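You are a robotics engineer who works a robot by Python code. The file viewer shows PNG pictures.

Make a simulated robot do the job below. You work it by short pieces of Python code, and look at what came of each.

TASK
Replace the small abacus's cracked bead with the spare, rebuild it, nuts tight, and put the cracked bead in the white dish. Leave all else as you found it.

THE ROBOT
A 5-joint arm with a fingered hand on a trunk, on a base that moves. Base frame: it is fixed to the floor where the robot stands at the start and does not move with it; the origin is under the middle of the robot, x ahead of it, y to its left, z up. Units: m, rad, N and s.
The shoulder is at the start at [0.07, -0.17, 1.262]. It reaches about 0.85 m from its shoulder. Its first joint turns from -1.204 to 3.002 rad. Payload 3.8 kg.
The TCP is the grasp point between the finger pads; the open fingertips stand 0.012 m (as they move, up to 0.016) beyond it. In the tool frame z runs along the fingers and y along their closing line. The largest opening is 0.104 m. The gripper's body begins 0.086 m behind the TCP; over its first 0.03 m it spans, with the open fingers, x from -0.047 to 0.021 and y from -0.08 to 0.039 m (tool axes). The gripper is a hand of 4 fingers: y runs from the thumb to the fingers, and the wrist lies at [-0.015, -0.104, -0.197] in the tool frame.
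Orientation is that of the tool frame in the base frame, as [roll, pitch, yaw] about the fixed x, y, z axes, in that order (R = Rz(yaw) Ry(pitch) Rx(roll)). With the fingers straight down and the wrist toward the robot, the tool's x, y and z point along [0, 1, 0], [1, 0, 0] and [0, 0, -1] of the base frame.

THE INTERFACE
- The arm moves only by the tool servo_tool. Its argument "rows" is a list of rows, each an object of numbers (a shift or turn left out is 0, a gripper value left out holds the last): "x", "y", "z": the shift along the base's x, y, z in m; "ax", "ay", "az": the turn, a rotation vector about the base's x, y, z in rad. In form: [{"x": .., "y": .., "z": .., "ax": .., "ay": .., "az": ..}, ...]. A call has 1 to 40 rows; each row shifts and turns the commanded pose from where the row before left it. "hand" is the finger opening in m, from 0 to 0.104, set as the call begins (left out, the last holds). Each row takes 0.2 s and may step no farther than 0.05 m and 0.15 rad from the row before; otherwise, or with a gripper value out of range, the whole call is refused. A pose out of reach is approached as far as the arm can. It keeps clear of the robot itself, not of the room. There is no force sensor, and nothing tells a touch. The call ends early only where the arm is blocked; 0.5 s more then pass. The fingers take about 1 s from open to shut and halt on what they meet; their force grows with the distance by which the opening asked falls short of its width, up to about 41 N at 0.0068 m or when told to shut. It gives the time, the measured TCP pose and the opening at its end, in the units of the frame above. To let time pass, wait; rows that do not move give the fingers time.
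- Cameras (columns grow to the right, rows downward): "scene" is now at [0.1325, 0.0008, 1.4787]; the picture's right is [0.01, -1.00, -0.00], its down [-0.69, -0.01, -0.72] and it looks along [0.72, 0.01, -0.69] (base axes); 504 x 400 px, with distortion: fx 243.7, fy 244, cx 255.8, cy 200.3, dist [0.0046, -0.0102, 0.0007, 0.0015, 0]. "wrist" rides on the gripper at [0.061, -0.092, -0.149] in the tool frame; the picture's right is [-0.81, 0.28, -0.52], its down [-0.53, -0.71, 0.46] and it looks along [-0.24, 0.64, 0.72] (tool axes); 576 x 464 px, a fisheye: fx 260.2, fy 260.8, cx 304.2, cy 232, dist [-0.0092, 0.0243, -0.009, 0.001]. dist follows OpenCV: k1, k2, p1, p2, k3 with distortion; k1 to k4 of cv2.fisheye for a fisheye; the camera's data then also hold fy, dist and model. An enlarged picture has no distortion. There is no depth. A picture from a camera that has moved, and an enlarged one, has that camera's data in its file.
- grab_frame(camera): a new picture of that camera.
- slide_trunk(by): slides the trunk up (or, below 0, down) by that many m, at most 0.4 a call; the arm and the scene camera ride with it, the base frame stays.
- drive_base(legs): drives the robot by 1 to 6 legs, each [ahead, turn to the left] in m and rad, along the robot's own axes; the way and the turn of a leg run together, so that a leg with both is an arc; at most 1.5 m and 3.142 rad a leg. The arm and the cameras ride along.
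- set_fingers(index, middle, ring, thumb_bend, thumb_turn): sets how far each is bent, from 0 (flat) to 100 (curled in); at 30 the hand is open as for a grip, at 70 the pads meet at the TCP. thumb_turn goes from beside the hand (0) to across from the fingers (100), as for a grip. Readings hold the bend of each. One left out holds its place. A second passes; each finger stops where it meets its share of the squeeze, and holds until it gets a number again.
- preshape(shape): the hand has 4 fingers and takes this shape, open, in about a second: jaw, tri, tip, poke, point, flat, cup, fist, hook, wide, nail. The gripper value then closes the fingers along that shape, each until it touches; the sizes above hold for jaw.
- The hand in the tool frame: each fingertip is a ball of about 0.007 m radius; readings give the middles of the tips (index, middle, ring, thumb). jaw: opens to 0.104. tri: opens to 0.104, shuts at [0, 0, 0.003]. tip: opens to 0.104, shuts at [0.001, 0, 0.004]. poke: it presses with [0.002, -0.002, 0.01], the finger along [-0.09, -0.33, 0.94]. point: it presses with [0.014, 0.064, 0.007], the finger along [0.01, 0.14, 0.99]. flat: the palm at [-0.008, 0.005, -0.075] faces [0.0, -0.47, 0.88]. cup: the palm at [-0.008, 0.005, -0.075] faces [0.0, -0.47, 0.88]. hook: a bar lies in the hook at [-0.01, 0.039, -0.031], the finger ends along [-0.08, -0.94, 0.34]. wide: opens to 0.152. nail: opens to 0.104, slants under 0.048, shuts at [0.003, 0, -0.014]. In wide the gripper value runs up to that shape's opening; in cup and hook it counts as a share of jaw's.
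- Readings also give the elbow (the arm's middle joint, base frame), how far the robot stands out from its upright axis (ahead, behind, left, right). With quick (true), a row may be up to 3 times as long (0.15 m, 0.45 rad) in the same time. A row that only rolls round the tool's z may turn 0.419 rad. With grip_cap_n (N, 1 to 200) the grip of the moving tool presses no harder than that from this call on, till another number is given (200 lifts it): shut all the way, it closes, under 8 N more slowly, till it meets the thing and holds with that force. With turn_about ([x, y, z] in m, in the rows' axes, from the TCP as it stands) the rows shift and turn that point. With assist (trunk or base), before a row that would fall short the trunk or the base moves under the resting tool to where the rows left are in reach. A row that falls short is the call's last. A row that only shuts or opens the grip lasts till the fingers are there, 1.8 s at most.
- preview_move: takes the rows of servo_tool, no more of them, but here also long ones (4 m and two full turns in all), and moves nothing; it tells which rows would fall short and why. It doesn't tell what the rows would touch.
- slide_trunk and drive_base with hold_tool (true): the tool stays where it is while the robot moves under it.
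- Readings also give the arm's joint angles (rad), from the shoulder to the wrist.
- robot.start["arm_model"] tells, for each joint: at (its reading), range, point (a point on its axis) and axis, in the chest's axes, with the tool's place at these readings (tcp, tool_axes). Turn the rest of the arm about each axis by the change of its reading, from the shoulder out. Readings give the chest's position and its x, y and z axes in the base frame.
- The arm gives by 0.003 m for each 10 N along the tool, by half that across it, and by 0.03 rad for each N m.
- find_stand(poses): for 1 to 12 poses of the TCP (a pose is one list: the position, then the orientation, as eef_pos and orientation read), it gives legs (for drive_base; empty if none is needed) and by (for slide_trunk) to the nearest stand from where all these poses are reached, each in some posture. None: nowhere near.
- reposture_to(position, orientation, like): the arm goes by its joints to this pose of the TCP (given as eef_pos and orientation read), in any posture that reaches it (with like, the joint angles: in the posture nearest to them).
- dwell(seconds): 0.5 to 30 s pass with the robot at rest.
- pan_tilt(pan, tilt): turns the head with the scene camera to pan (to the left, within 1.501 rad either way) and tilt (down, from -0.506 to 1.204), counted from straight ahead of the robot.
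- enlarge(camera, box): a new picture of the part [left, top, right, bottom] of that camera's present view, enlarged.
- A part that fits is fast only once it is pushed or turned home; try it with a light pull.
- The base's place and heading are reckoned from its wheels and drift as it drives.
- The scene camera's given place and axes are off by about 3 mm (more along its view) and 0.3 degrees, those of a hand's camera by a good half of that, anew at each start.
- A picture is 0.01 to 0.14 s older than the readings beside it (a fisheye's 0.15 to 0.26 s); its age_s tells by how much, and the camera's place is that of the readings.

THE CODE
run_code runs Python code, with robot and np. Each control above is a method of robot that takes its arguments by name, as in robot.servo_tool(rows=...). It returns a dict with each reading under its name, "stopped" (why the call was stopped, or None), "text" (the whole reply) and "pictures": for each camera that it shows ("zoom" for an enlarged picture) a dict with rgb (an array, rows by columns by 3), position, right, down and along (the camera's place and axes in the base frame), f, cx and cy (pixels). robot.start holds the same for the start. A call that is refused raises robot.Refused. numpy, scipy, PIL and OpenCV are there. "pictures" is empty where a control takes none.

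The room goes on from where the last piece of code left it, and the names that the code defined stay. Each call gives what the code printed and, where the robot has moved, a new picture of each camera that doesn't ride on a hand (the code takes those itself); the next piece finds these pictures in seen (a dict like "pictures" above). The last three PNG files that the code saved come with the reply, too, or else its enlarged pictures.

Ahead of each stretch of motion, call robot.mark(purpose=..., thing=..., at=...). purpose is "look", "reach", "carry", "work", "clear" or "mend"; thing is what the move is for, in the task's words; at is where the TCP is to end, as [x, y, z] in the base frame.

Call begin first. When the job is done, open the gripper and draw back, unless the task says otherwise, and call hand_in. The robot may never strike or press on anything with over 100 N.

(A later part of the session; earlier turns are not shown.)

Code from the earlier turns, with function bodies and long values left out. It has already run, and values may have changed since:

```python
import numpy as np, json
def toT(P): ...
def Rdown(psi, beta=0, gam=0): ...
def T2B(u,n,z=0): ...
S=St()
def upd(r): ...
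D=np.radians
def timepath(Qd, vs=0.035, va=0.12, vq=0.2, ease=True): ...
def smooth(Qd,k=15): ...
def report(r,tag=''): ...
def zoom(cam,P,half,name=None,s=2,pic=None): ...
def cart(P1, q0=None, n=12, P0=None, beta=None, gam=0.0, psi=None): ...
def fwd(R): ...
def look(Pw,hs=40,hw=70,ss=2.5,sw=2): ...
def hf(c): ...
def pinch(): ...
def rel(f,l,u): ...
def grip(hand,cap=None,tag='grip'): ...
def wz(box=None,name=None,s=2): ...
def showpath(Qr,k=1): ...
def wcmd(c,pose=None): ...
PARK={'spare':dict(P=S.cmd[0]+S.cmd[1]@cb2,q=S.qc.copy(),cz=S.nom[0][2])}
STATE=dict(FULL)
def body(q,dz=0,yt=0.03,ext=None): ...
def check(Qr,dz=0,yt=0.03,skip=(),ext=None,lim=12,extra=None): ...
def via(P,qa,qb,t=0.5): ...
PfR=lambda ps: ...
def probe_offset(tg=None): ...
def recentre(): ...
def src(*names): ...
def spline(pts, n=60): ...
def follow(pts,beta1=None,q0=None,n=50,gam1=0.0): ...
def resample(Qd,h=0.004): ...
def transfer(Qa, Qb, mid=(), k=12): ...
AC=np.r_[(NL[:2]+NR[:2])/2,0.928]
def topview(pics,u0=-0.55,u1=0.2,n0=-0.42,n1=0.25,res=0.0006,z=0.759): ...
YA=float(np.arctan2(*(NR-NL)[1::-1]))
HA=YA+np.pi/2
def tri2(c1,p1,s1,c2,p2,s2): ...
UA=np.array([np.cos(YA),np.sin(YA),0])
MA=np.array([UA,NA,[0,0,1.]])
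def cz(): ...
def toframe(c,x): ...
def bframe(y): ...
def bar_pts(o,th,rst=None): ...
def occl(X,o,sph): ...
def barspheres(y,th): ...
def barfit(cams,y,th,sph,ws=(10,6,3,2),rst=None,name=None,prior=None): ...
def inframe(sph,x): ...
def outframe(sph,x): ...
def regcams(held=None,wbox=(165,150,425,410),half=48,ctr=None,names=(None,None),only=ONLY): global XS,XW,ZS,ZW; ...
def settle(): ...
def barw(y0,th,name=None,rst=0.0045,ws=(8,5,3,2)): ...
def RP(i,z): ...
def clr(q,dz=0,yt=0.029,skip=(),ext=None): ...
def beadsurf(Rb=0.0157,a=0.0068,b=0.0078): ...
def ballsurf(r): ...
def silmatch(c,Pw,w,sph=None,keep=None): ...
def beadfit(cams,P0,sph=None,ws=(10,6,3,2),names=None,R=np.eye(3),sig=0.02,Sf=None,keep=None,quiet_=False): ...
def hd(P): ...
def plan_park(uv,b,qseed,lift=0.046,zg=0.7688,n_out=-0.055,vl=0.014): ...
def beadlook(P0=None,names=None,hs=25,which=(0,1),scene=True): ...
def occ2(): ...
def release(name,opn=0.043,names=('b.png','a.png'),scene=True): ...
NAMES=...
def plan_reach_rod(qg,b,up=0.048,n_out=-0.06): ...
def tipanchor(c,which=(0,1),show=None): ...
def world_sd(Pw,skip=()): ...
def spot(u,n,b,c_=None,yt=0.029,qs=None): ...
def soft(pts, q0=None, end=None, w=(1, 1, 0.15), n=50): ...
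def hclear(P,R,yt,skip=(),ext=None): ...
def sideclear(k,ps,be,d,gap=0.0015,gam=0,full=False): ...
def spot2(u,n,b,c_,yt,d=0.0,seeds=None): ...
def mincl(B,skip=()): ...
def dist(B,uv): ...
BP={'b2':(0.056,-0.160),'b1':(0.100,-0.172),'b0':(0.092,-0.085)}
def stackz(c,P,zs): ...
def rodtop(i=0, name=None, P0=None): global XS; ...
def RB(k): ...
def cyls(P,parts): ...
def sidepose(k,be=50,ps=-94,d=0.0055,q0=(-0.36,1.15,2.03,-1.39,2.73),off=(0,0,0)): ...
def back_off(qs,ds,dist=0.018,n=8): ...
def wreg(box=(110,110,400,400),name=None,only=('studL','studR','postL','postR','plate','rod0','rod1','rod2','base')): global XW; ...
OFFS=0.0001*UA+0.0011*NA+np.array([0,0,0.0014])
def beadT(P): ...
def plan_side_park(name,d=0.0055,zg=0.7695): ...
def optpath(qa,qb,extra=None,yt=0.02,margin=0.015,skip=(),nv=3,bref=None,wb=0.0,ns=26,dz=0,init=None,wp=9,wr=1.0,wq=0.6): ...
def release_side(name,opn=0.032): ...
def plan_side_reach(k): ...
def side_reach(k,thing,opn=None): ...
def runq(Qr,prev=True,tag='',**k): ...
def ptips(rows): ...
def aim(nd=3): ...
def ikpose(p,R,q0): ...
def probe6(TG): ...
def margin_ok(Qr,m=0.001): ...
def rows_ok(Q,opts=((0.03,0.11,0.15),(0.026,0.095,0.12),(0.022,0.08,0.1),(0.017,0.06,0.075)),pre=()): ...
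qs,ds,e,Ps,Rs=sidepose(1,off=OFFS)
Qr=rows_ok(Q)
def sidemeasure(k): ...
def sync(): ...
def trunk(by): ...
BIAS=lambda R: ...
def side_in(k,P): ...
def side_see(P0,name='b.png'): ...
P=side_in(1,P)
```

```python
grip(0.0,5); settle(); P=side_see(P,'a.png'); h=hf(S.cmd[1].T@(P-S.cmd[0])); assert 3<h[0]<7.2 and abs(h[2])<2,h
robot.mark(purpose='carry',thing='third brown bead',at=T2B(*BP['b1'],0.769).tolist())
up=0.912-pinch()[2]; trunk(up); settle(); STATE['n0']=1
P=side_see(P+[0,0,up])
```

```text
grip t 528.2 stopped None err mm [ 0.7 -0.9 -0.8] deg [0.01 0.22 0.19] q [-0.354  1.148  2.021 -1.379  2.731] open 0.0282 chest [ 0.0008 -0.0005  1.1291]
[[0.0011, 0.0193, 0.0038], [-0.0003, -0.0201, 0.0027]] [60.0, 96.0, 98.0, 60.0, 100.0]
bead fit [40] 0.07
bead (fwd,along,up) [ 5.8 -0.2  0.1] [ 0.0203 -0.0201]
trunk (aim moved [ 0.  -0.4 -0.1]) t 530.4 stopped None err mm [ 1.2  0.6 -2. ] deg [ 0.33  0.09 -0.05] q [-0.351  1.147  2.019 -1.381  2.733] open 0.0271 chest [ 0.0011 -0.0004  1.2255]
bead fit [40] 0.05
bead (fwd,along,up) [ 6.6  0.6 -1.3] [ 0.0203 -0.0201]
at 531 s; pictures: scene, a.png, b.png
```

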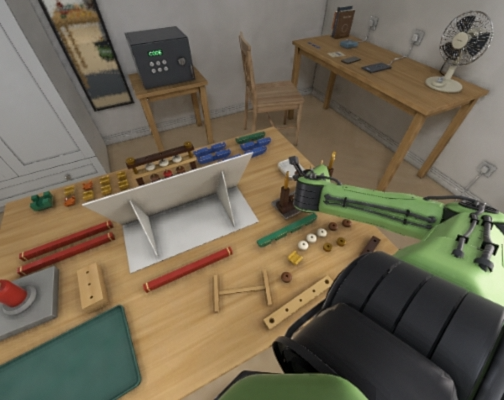

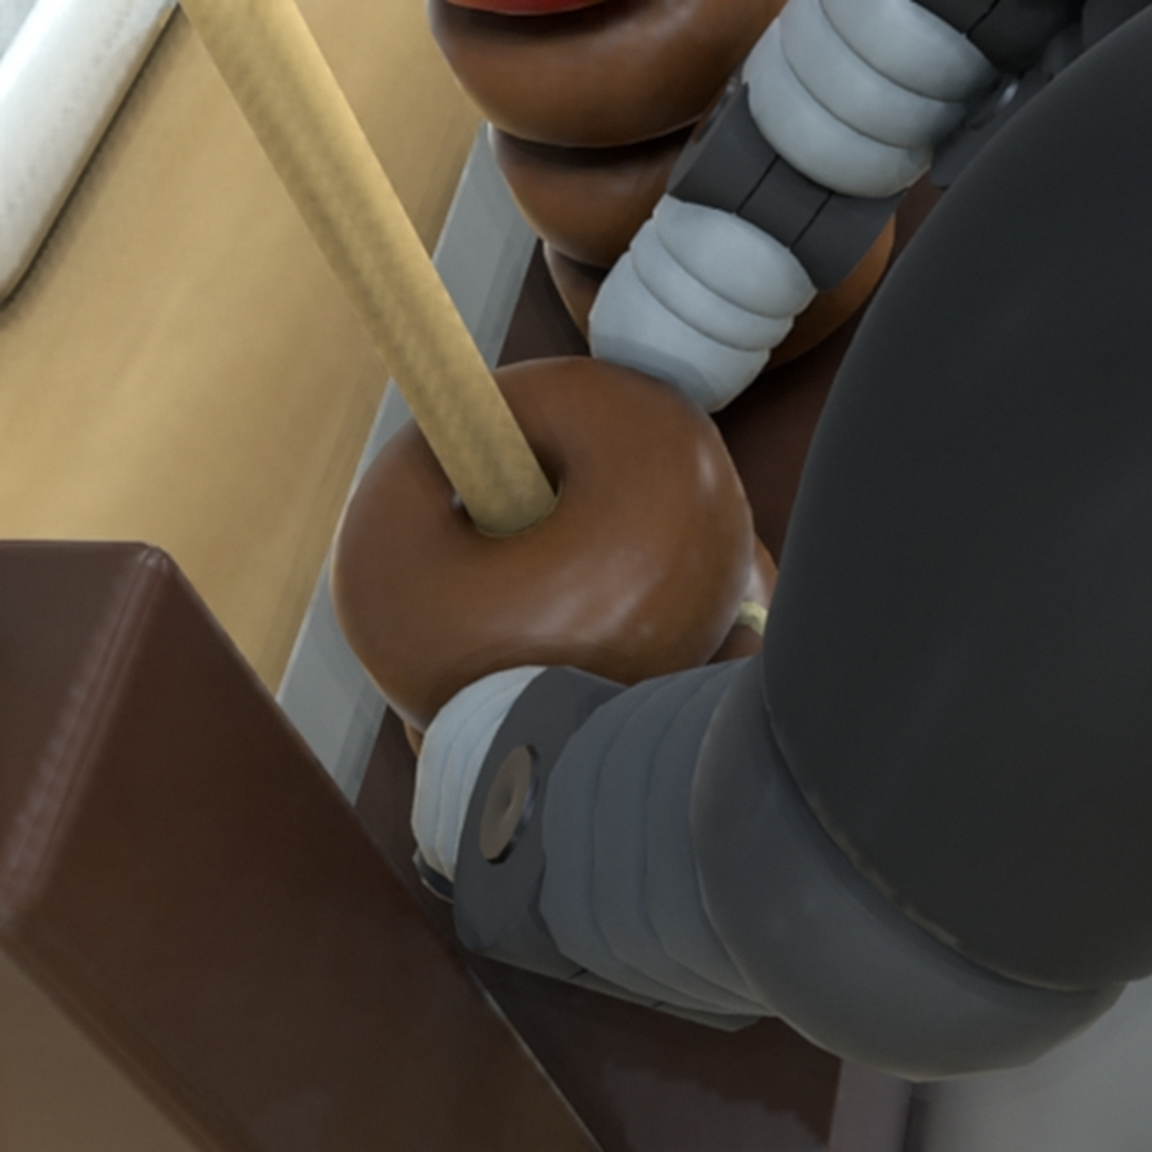

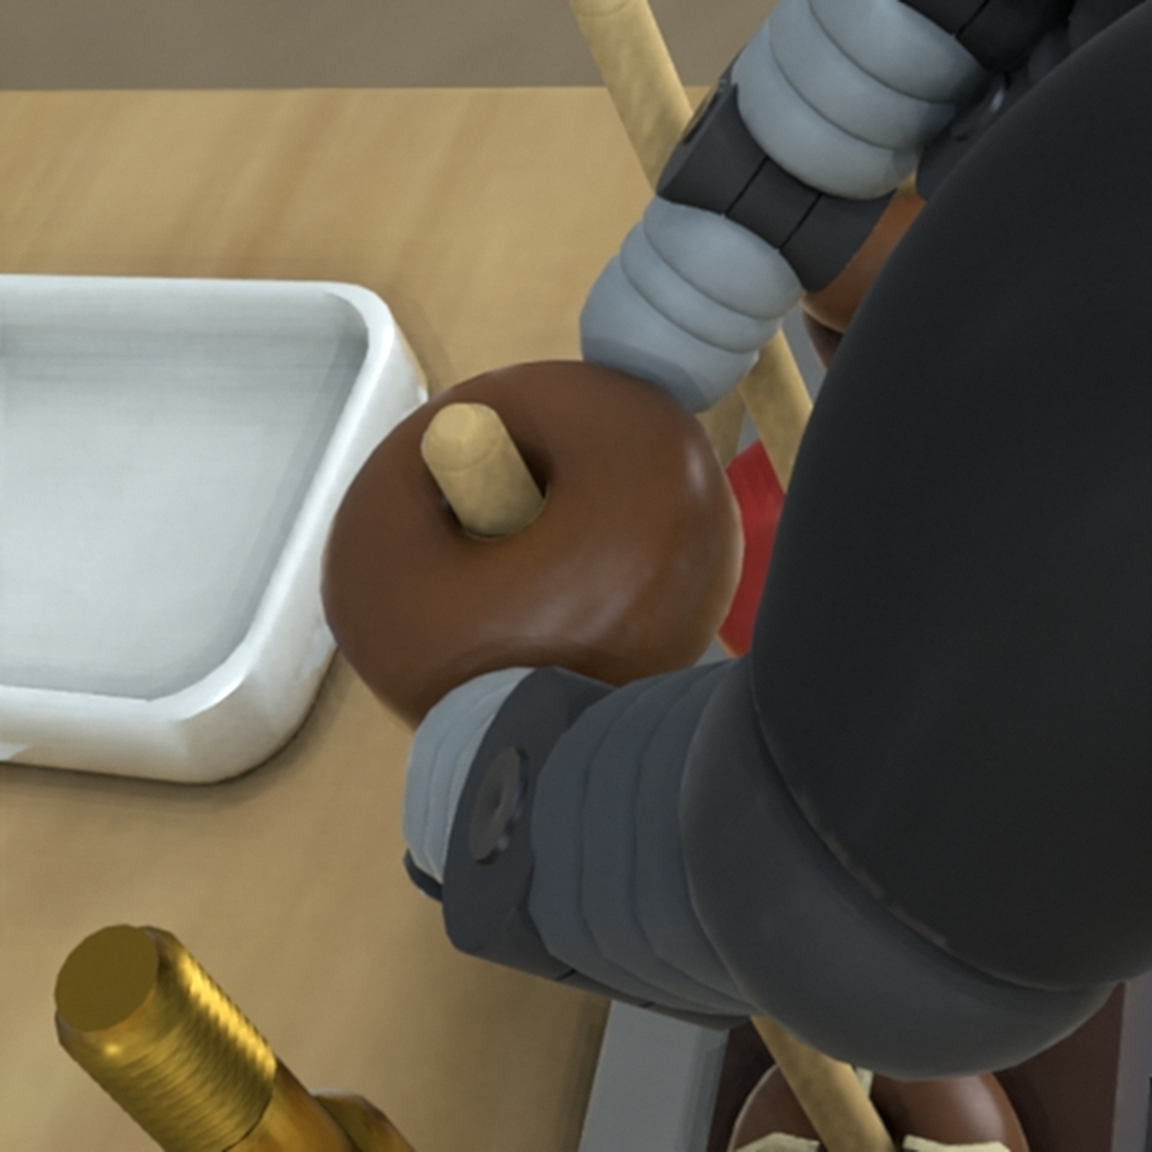

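```python
import inspect
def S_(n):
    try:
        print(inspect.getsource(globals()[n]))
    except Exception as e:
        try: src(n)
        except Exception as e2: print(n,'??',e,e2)
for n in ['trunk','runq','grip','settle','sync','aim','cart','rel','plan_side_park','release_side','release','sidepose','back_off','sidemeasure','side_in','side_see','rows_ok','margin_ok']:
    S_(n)
```

```text
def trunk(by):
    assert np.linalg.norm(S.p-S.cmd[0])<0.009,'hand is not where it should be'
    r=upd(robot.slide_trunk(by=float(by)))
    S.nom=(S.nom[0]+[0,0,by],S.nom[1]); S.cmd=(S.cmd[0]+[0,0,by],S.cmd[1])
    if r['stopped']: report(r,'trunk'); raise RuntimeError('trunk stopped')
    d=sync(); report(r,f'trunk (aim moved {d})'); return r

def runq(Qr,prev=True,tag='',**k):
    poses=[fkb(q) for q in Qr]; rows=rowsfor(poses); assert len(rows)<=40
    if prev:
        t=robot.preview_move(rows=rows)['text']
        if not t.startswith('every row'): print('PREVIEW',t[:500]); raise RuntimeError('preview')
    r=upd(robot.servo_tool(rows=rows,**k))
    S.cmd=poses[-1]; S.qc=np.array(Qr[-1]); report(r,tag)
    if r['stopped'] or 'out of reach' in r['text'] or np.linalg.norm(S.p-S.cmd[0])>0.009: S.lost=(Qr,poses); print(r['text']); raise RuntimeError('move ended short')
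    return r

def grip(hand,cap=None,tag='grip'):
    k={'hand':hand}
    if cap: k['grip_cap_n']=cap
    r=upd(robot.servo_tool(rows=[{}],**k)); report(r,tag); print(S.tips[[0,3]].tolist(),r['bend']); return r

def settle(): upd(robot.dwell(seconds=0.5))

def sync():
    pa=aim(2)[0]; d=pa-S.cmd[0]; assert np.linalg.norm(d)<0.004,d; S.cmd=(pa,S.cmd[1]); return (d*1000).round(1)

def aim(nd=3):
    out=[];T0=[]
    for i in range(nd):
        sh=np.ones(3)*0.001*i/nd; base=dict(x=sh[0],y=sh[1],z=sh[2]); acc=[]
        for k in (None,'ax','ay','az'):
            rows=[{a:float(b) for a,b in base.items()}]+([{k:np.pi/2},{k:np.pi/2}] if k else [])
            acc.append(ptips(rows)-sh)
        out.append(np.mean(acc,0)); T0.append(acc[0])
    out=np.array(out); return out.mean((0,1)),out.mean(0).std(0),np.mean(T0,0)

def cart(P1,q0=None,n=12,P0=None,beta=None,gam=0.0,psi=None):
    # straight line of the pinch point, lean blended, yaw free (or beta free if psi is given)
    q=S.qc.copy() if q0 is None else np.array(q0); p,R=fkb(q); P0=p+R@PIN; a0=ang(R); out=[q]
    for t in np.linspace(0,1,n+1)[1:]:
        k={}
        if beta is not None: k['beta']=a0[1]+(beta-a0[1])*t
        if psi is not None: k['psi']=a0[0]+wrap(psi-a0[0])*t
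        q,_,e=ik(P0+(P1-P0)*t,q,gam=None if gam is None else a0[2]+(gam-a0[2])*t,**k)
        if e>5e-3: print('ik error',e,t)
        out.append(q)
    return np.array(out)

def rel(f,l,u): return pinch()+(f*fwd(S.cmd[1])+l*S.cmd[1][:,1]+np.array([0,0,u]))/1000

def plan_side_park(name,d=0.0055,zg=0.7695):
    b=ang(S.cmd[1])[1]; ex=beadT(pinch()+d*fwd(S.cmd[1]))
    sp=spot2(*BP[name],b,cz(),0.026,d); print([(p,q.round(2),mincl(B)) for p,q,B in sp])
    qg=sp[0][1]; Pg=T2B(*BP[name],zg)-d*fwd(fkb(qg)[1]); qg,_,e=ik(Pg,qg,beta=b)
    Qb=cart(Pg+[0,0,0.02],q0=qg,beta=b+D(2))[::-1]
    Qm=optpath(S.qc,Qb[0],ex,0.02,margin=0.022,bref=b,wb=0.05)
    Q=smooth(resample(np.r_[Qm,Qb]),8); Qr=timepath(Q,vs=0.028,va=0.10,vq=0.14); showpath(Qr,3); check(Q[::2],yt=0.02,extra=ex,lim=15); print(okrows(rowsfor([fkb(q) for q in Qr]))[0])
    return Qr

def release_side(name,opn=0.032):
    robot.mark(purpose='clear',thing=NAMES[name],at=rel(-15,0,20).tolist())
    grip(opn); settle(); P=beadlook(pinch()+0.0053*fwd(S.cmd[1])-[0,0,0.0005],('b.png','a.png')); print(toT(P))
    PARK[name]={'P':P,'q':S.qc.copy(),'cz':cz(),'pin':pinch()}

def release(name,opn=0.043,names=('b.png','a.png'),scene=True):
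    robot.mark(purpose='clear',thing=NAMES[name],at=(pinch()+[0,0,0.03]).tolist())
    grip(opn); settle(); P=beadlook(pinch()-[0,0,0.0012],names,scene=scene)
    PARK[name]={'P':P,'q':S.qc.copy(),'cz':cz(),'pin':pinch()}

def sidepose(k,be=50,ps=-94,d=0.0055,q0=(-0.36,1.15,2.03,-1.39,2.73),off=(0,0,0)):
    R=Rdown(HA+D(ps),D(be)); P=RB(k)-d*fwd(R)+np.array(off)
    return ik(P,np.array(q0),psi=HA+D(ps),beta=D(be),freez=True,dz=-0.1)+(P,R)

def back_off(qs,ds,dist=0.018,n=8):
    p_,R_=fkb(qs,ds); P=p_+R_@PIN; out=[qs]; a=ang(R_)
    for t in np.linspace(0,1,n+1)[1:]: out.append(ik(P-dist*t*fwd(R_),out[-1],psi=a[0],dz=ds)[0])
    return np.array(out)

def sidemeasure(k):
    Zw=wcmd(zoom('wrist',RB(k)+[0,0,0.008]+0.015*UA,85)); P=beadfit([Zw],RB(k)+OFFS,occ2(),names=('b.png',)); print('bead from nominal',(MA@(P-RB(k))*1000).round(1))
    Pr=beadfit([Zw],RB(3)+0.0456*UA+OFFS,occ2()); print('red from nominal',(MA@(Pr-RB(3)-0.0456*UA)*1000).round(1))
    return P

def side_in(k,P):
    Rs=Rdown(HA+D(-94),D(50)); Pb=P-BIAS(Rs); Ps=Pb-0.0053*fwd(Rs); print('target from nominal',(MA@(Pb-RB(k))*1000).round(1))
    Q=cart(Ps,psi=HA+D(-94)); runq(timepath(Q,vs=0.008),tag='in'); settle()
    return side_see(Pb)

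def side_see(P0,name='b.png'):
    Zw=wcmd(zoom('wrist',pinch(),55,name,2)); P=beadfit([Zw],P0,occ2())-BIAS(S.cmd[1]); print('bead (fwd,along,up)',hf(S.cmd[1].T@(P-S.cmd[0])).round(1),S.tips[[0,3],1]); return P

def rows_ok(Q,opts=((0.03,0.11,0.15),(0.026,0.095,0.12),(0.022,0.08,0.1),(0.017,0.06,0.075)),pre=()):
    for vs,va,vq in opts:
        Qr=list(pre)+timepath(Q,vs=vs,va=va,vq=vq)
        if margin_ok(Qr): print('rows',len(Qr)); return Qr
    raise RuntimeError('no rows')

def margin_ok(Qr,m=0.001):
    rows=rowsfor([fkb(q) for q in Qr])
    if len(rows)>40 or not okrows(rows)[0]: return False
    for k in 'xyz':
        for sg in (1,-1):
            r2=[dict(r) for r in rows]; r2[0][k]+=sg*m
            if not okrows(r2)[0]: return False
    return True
at 531 s; pictures: none, as the robot has not moved
```

```python
print(pinch(),cz(),S.p-S.cmd[0])
robot.mark(purpose='carry',thing=NAMES['b1'],at=T2B(*BP['b1'],0.7695).tolist())
trunk(0.031); 
Zw=wcmd(wz([140,110,440,410],'a.png')) if False else None
P=side_see(pinch()+0.0058*fwd(S.cmd[1]))
print(pinch(),cz())
Qr=plan_side_park('b1'); print(len(Qr),margin_ok(Qr))
```

```text
[ 0.6953 -0.0059  0.9119] 1.2243549264193072 [-0.0003  0.0001 -0.0024]
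trunk (aim moved [0. 0. 0.]) t 531.9 stopped None err mm [-0.2  1.1 -1.8] deg [ 0.26  0.18 -0.05] q [-0.353  1.147  2.018 -1.379  2.735] open 0.0271 chest [ 0.0005 -0.0007  1.2557]
bead fit [43] 0.06
bead (fwd,along,up) [ 6.7  0.5 -1.4] [ 0.0203 -0.0201]
[ 0.6953 -0.0059  0.9429] 1.2553549264193071
[(-44, array([-0.47,  0.97,  0.57,  0.87,  2.14]), (17.1, 'p_top'))]
[-0.037 -0.01   0.947] [-94.  49.  -3.] [-0.38  1.18  2.04 -1.42  2.73]
[-0.012 -0.04   0.936] [-88.  38. -14.] [-0.57  1.35  2.05 -1.44  2.7 ]
[ 0.022 -0.05   0.866] [-75.  29. -12.] [-0.7   1.37  1.83 -1.06  2.62]
[ 0.049 -0.057  0.823] [-66.  28.  -6.] [-0.73  1.33  1.6  -0.65  2.54]
[ 0.069 -0.066  0.803] [-58.  31.  -0.] [-0.71  1.28  1.37 -0.24  2.46]
[ 0.086 -0.086  0.797] [-50.  37.   3.] [-0.66  1.21  1.13  0.17  2.38]
[ 0.102 -0.123  0.796] [-44.  45.   3.] [-0.58  1.12  0.85  0.58  2.28]
[ 0.104 -0.176  0.782] [-41.  51.  -0.] [-0.48  0.99  0.56  0.92  2.16]
[ 0.104 -0.176  0.769] [-42.  50.  -0.] [-0.47  0.97  0.57  0.87  2.14]
clearance {'rod0': (10.9, 0), 'pin-1': (12.0, 0), 'table': (0.7, 303), 'p_b2': (14.0, 301)} of 304
True
23 True
at 532 s; pictures: scene, b.png
```

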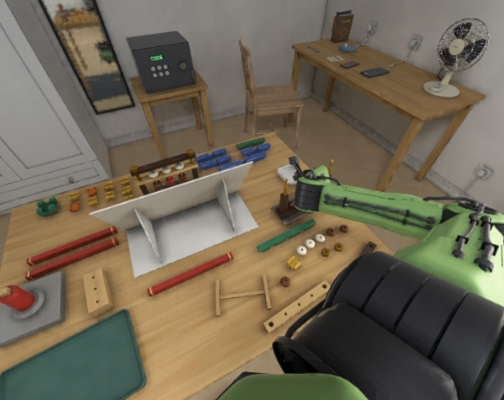

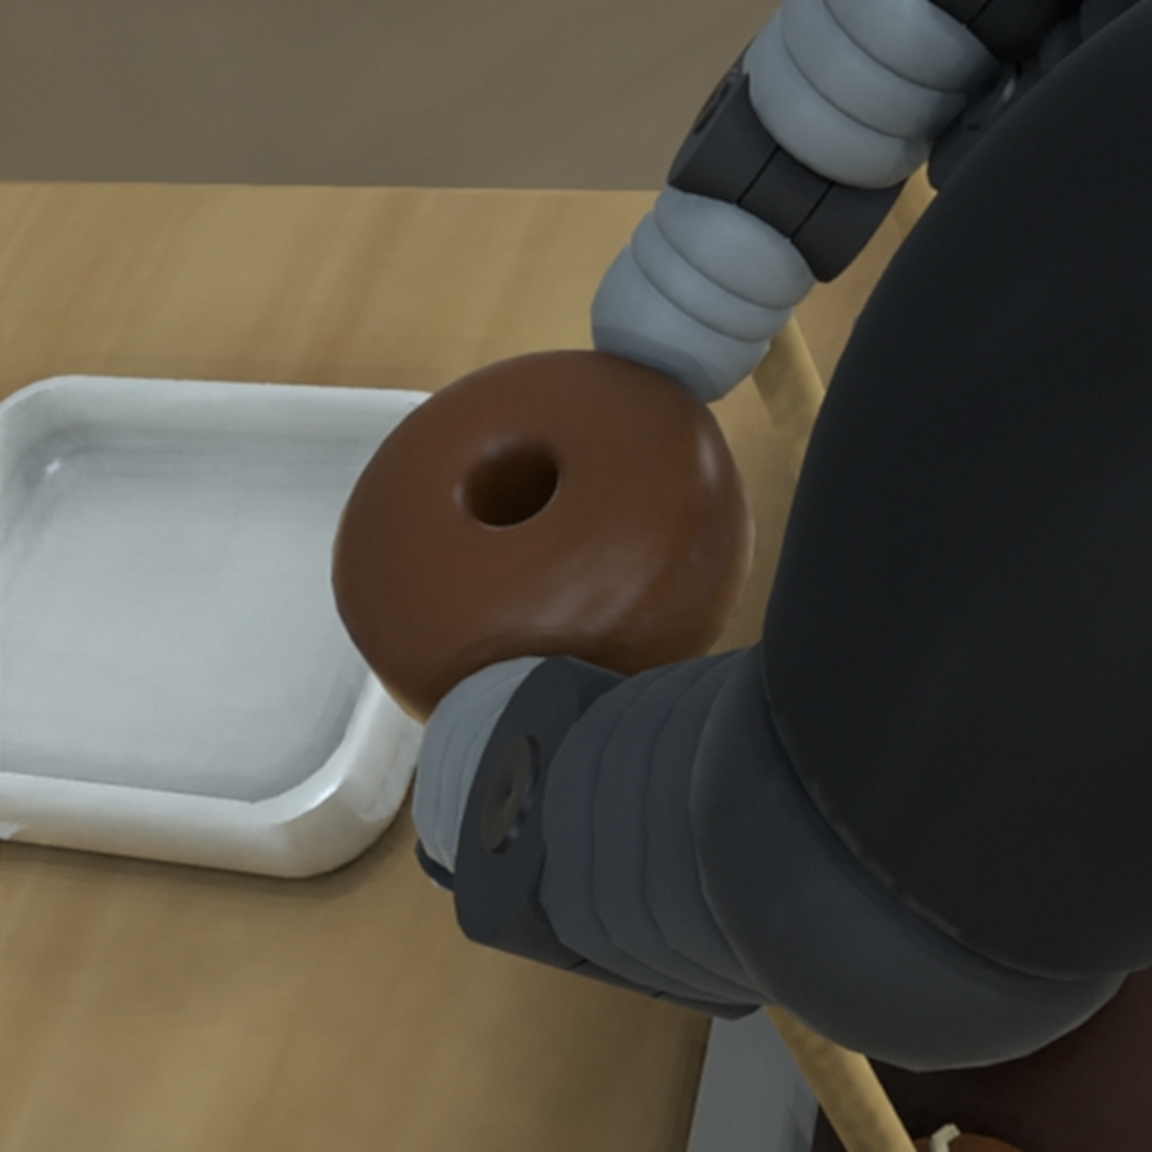

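```python
runq(Qr,tag='to table'); settle()
P=side_see(pinch()+0.0062*fwd(S.cmd[1]))
Z=zoom('scene',pinch(),30,'a.png',2)
print(pinch())
```

```text
to table t 536.9 stopped None err mm [-0.5  0.8  0.5] deg [-0.11  0.14  0.14] q [-0.469  0.972  0.569  0.871  2.136] open 0.0266 chest [-0.      0.      1.2566]
bead fit [11] 0.06
bead (fwd,along,up) [ 15.1   6.8 -11.3] [ 0.0146 -0.0148]
[ 0.6525 -0.2288  0.7695]
at 538 s; pictures: scene, b.png, a.png
```

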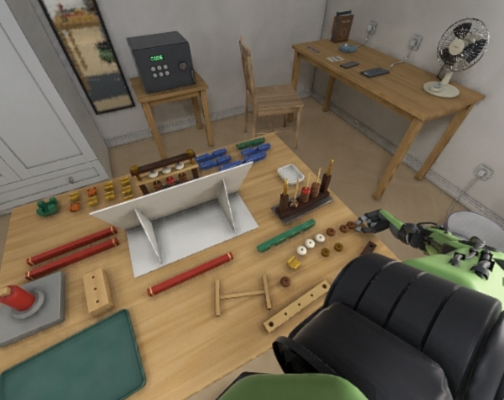

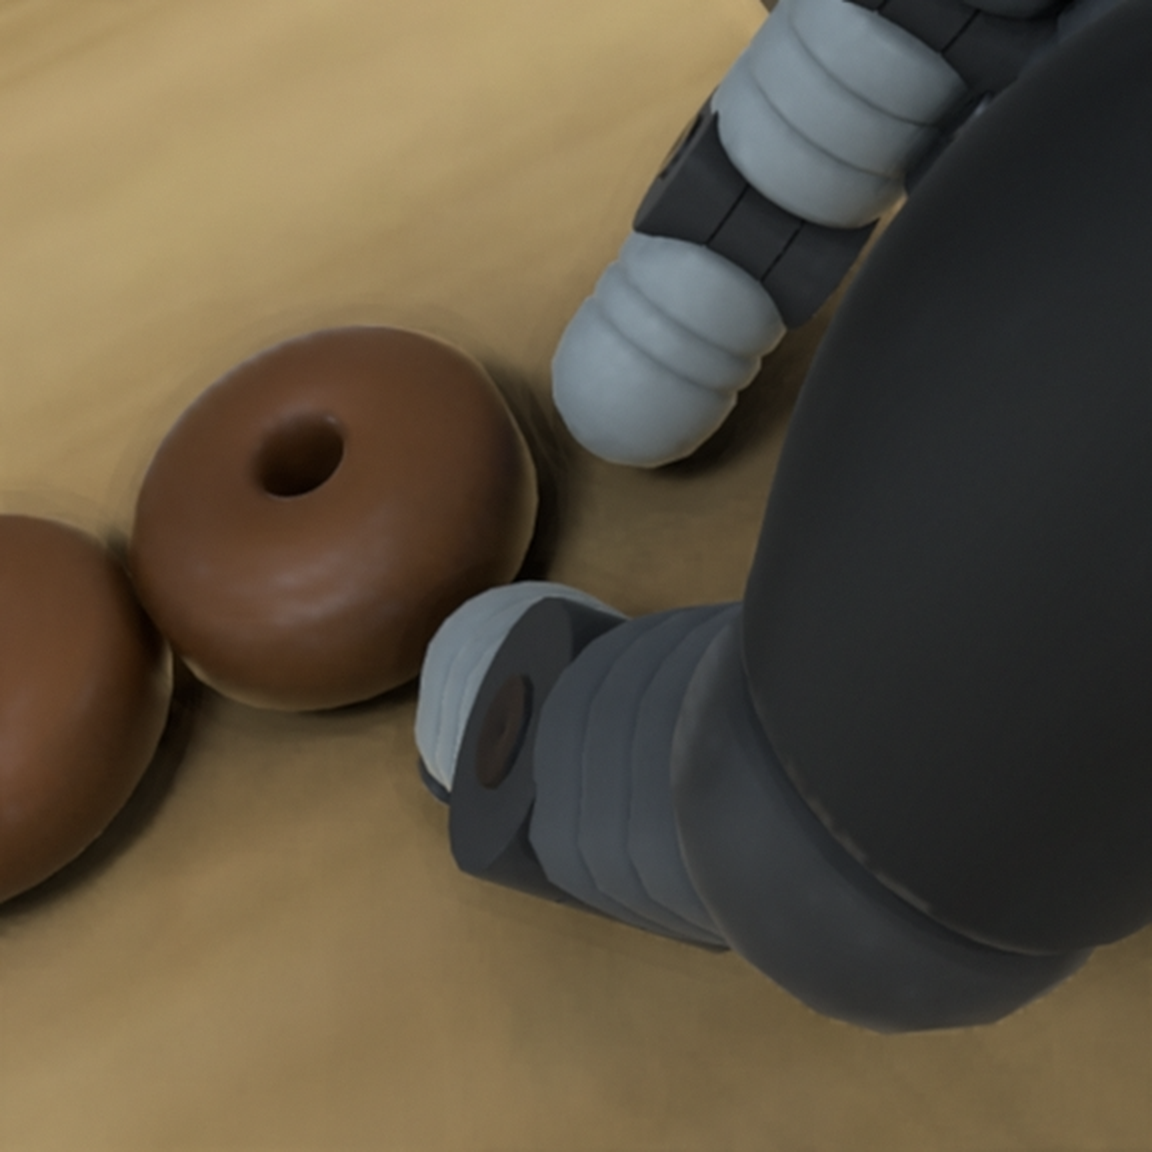

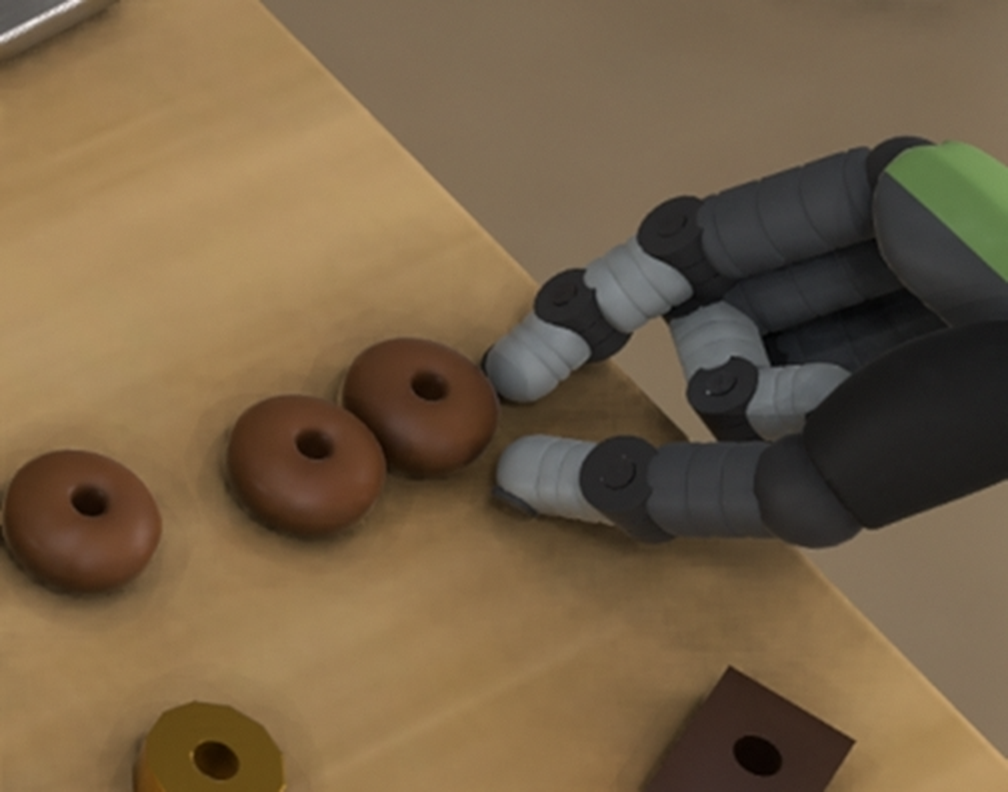

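```python
Z=zoom('scene',pinch()+0.03*fwd(S.cmd[1]),30); Zw=wcmd(zoom('wrist',pinch()+0.03*fwd(S.cmd[1]),70))
Zt=tipanchor(Z)
P1=beadfit([Zw,Zt],pinch()+0.021*fwd(S.cmd[1])+0.002*S.cmd[1][:,1]-[0,0,0.001],occ2(),names=('b.png','a.png'),ws=(20,12,6,3,2)); print(toT(P1))
P2=beadfit([Zw,Zt],PARK['b2']['P'],occ2(),ws=(20,12,6,3,2),names=('c.png','d.png')); print(toT(P2),toT(PARK['b2']['P']),np.linalg.norm(P1-P2))
print(OFFS, S.tips)
```

```text
anchor mrad [4.07 4.14] spacing -1.54 66 0.31
bead fit [60, 49] 0.07
[ 0.0894 -0.1604  0.7698]
bead fit [39, 59] 0.1
[ 0.0576 -0.1593  0.7682] [ 0.0565 -0.1593  0.769 ] 0.03182464681489688
[0.0009 0.0006 0.0014] [[-0.0001  0.0146  0.0024]
 [-0.0085 -0.0029 -0.0567]
 [-0.0251 -0.0045 -0.0648]
 [ 0.0009 -0.0148  0.0016]]
at 538 s; pictures: a.png, c.png, d.png
```

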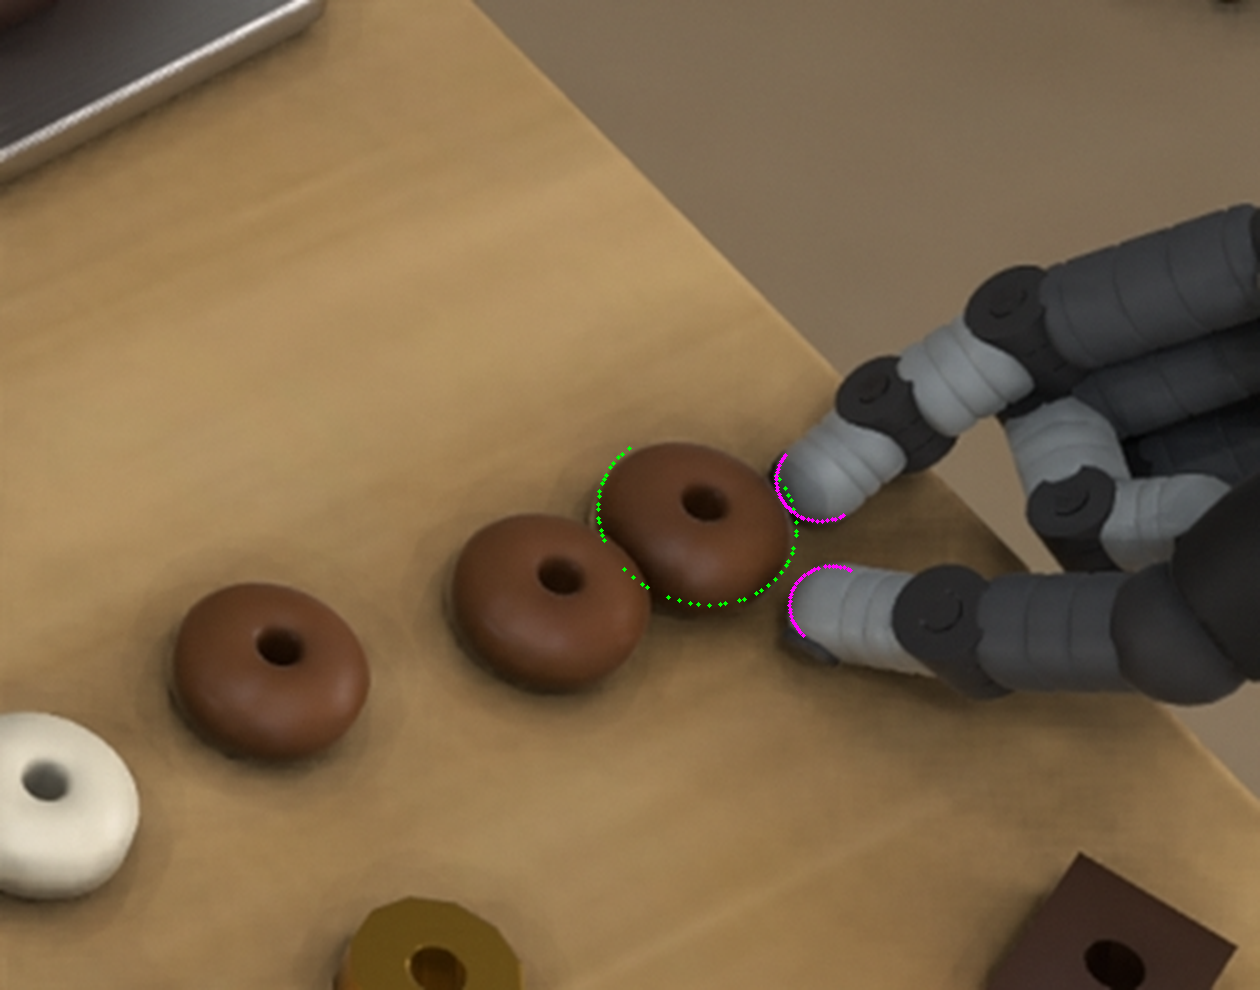

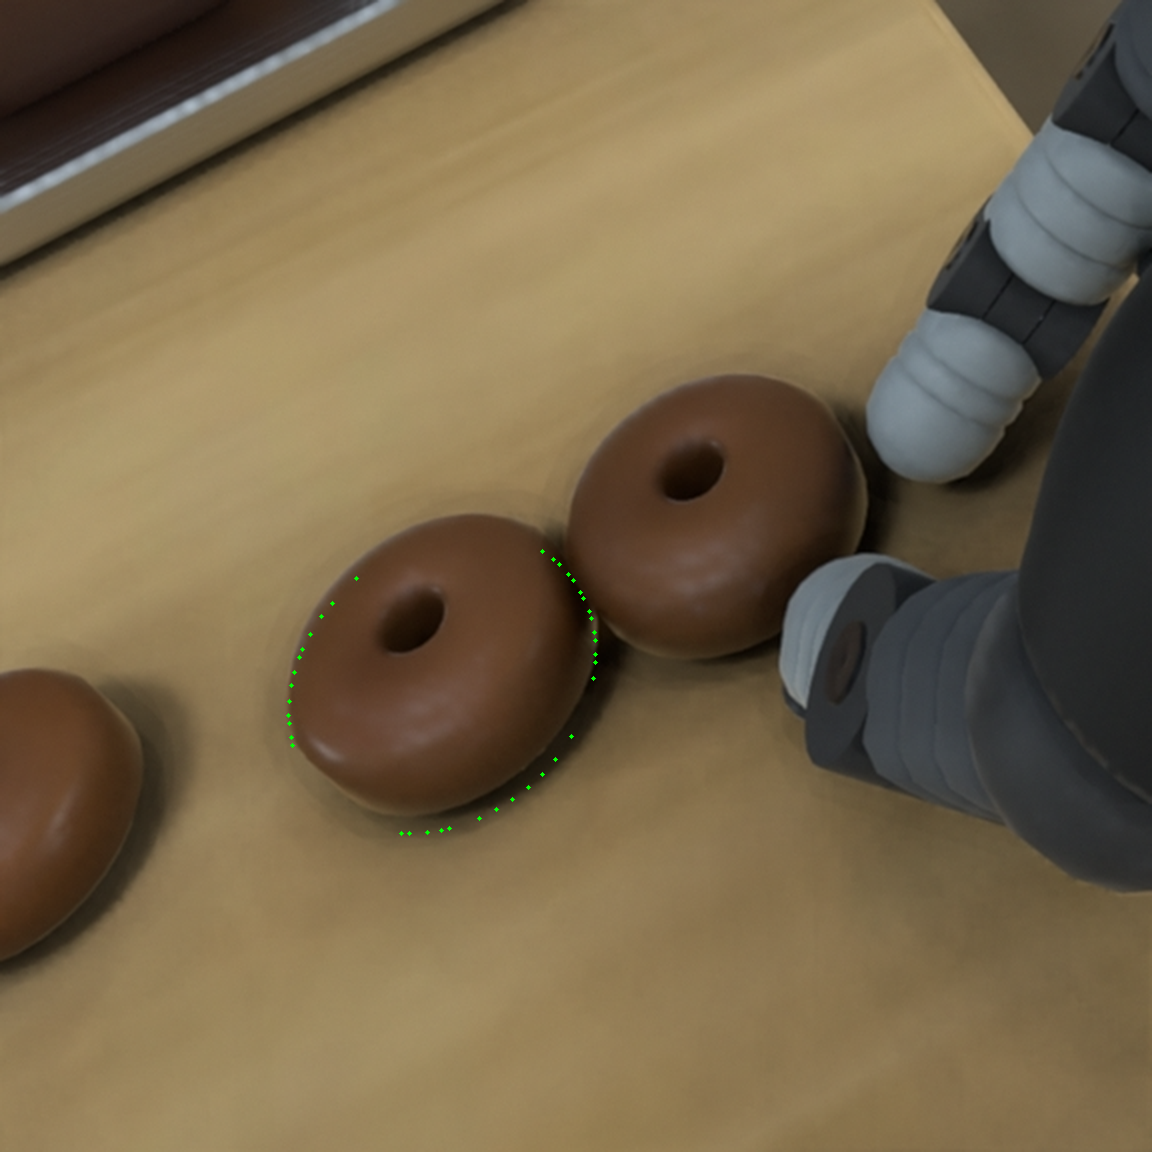

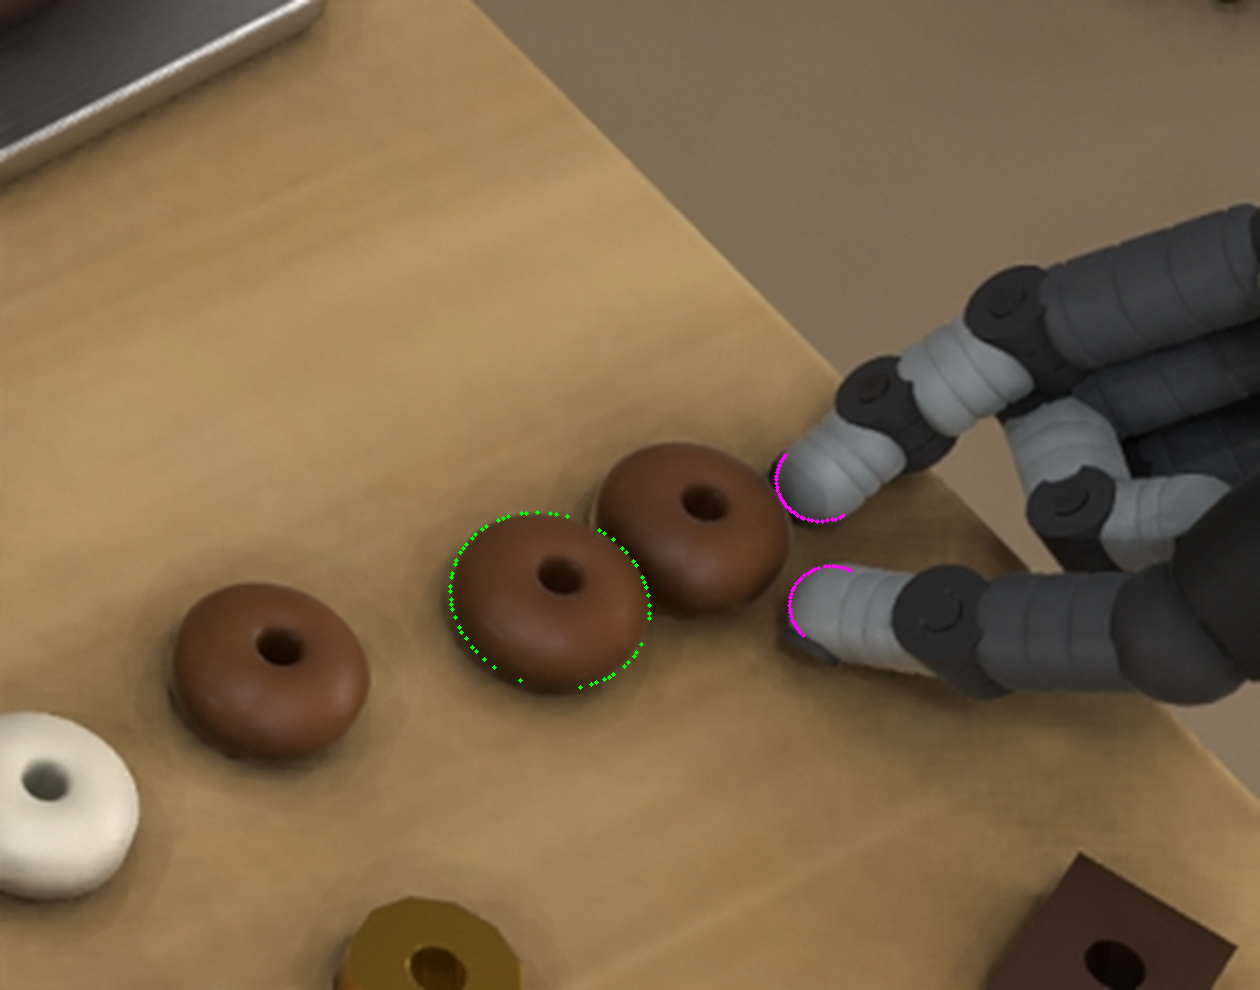

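```python
P1=beadfit([Zw,Zt],T2B(0.088,-0.161,0.7695),occ2(),ws=(5,3,2)); P2=beadfit([Zw,Zt],PARK['b2']['P'],occ2(),ws=(5,3,2)); print(toT(P1),toT(P2),np.linalg.norm(P1-P2))
PARK['b1']={'P':P1,'q':S.qc.copy(),'cz':cz(),'pin':pinch()}
qs,ds,e,Ps,Rs=sidepose(0,off=OFFS); print(qs.round(3),ds,e,cz()+ds,Ps)
Qb=back_off(qs,ds,0.016)
STATE['n0']=0
print(clr(qs,ds,0.0225),clr(Qb[-1],ds,0.0225))
B=body(qs,ds,0.0225); print({k:round(float((v-B[:,3]).min()*1000),1) for k,v in world_sd(B[:,:3],()).items() if (v-B[:,3]).min()<0.02})
B=body(Qb[-1],ds,0.0225); print({k:round(float((v-B[:,3]).min()*1000),1) for k,v in world_sd(B[:,:3],()).items() if (v-B[:,3]).min()<0.02})
STATE['n0']=1
for dz in np.linspace(0,ds,8): print(round(dz,3),clr(Qb[-1],dz,0.0225))
Qa=cart(rel(-6,0,16))
Qm=optpath(Qa[-1],Qb[-1],None,0.0225,margin=0.022)
Q=smooth(resample(np.r_[Qa,Qm]),8); Qr=rows_ok(Q); showpath(Qr,3); check(Q[::2],yt=0.0225,lim=20)
```

```text
bead fit [34, 60] 0.18
bead fit [32, 59] 0.09
[ 0.0881 -0.161   0.7687] [ 0.0566 -0.1598  0.7694] 0.031511205943951695
[-0.349  1.148  2.024 -1.387  2.727] -0.14316848943869867 2.646284302798563e-10 1.1121864369806085 [ 0.694  -0.0056  0.7999]
{'stack1': -1.7, 'postL': -1.3, 'base': 1.8} {'base': 1.8, 'ob0': 4.7, 'postL': 8.2}
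{'plate': 19.7, 'base': 1.8, 'postL': -1.3, 'rod0': 12.4, 'rod1': 11.1, 'stack1': -1.7, 'ob0': 9.4}
{'plate': 19.7, 'base': 1.8, 'postL': 8.2, 'stack1': 9.8, 'ob0': 4.7}
0.0 {'pin-1': 17.7, 'rod0': 25.2, 'rod1': 27.5}
-0.02 {'studL': 17.7, 'pin-1': 17.7, 'rod0': 20.1}
-0.041 {'studL': 16.8, 'pin-1': 20.0, 'rod0': 20.1}
-0.061 {'postL': 11.5, 'studL': 16.8, 'rod0': 20.1}
-0.082 {'postL': 8.2, 'stack1': 13.2, 'studL': 18.0}
-0.102 {'postL': 8.2, 'stack1': 9.8, 'rod0': 20.1}
-0.123 {'postL': 8.2, 'stack1': 9.8, 'stack0': 13.6}
-0.143 {'base': 1.8, 'ob0': 4.7, 'stack0': 7.3}
rows 18
[ 0.108 -0.179  0.784] [-40.  50.   0.] [-0.5   1.01  0.57  0.92  2.15]
[ 0.092 -0.122  0.808] [-47.  45.  12.] [-0.71  1.22  0.97  0.5   2.53]
[ 0.065 -0.081  0.807] [-58.  40.  13.] [-0.79  1.32  1.26  0.07  2.74]
[ 0.04  -0.056  0.818] [-69.  38.   8.] [-0.79  1.37  1.51 -0.37  2.86]
[ 0.008 -0.045  0.846] [-80.  40.   3.] [-0.75  1.36  1.76 -0.8   2.93]
[-0.028 -0.03   0.906] [-90.  47.   0.] [-0.58  1.29  1.99 -1.23  2.92]
[-0.044 -0.019  0.943] [-94.  51.  -0.] [-0.46  1.24  2.07 -1.39  2.87]
clearance {'rod0': (19.6, 267), 'pin-1': (17.7, 277), 'table': (0.7, 0), 'p_top': (19.4, 0), 'p_b1': (8.3, 0)} of 278
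at 538 s; pictures: scene
```

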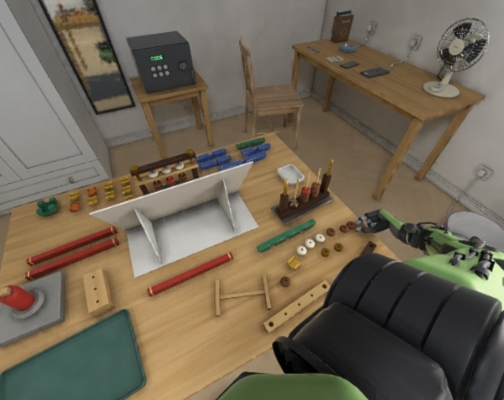

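```python
robot.mark(purpose='reach',thing=NAMES['b0'],at=Ps.tolist())
runq(Qr,hand=0.031,tag='to rod')
print(pinch(), S.tips[[0,3]])
assert np.abs(S.q-Qb[-1]).max()<0.03 if hasattr(S,'q') else True
trunk(ds+0.006); settle()
P=sidemeasure(0)
Z=look('wrist','a.png',2) if False else None
print(pinch())
```

```text
to rod t 542.0 stopped None err mm [ 0.8  0.5 -1.5] deg [0.15 0.34 0.07] q [-0.469  1.241  2.072 -1.388  2.882] open 0.0313 chest [ 0.0003 -0.0001  1.2567]
[ 0.681  -0.0149  0.9431] [[-0.0001  0.0225  0.0041]
 [ 0.0001 -0.0233  0.0023]]
trunk (aim moved [ 0.1 -0.8 -0.7]) t 544.1 stopped None err mm [ 0.1  0.4 -0.5] deg [0.15 0.2  0.04] q [-0.473  1.243  2.072 -1.386  2.885] open 0.0313 chest [-0.0007 -0.      1.1201]
bead fit [61] 0.12
bead from nominal [0.4 1.9 0.6]
bead fit [69] 0.12
red from nominal [ 2.2  3.1 -0.7]
[ 0.681  -0.0157  0.8052]
at 545 s; pictures: scene, b.png
```

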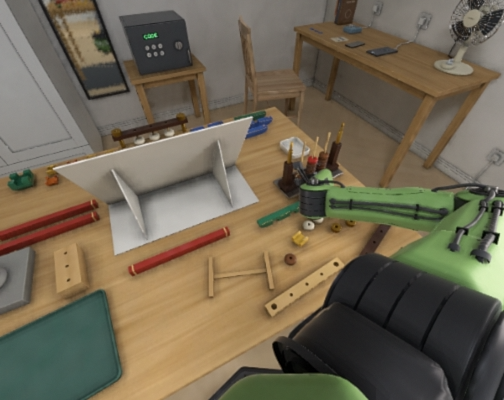

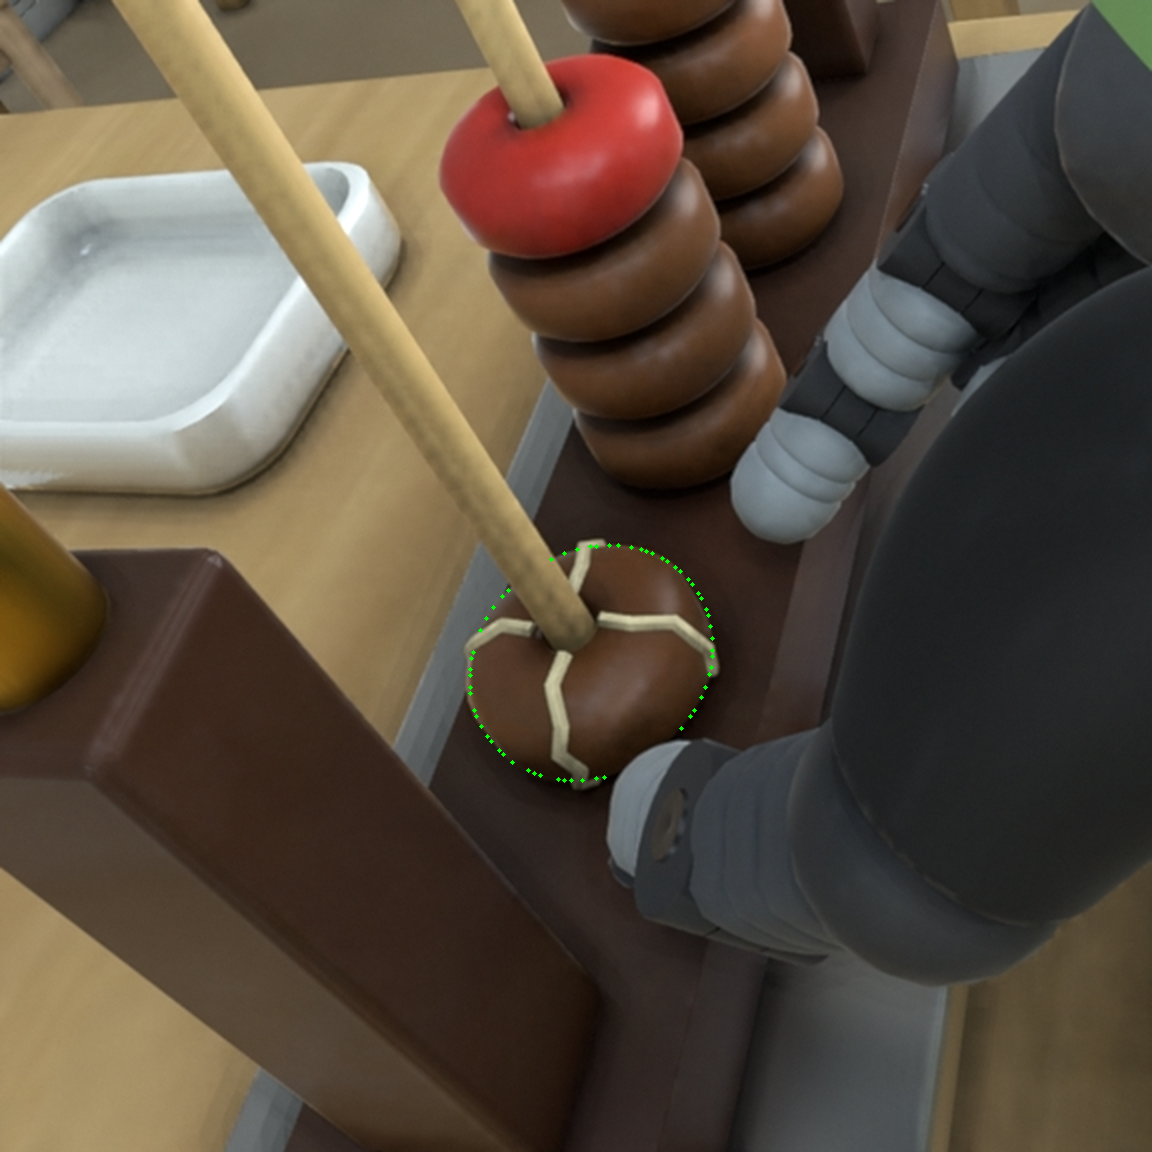

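```python
P=side_in(0,P); print(pinch())
```

```text
target from nominal [-0.6  1.6  2.4]
in t 545.8 stopped None err mm [-0.4  0.3 -1.8] deg [0.34 0.33 0.23] q [-0.333  1.115  2.011 -1.384  2.688] open 0.0306 chest [-0.0009 -0.0005  1.1201]
bead fit [50] 0.1
bead (fwd,along,up) [ 6.1 -0.3  0.4] [ 0.0225 -0.0231]
[ 0.6941 -0.0047  0.8009]
at 547 s; pictures: scene, b.png
```

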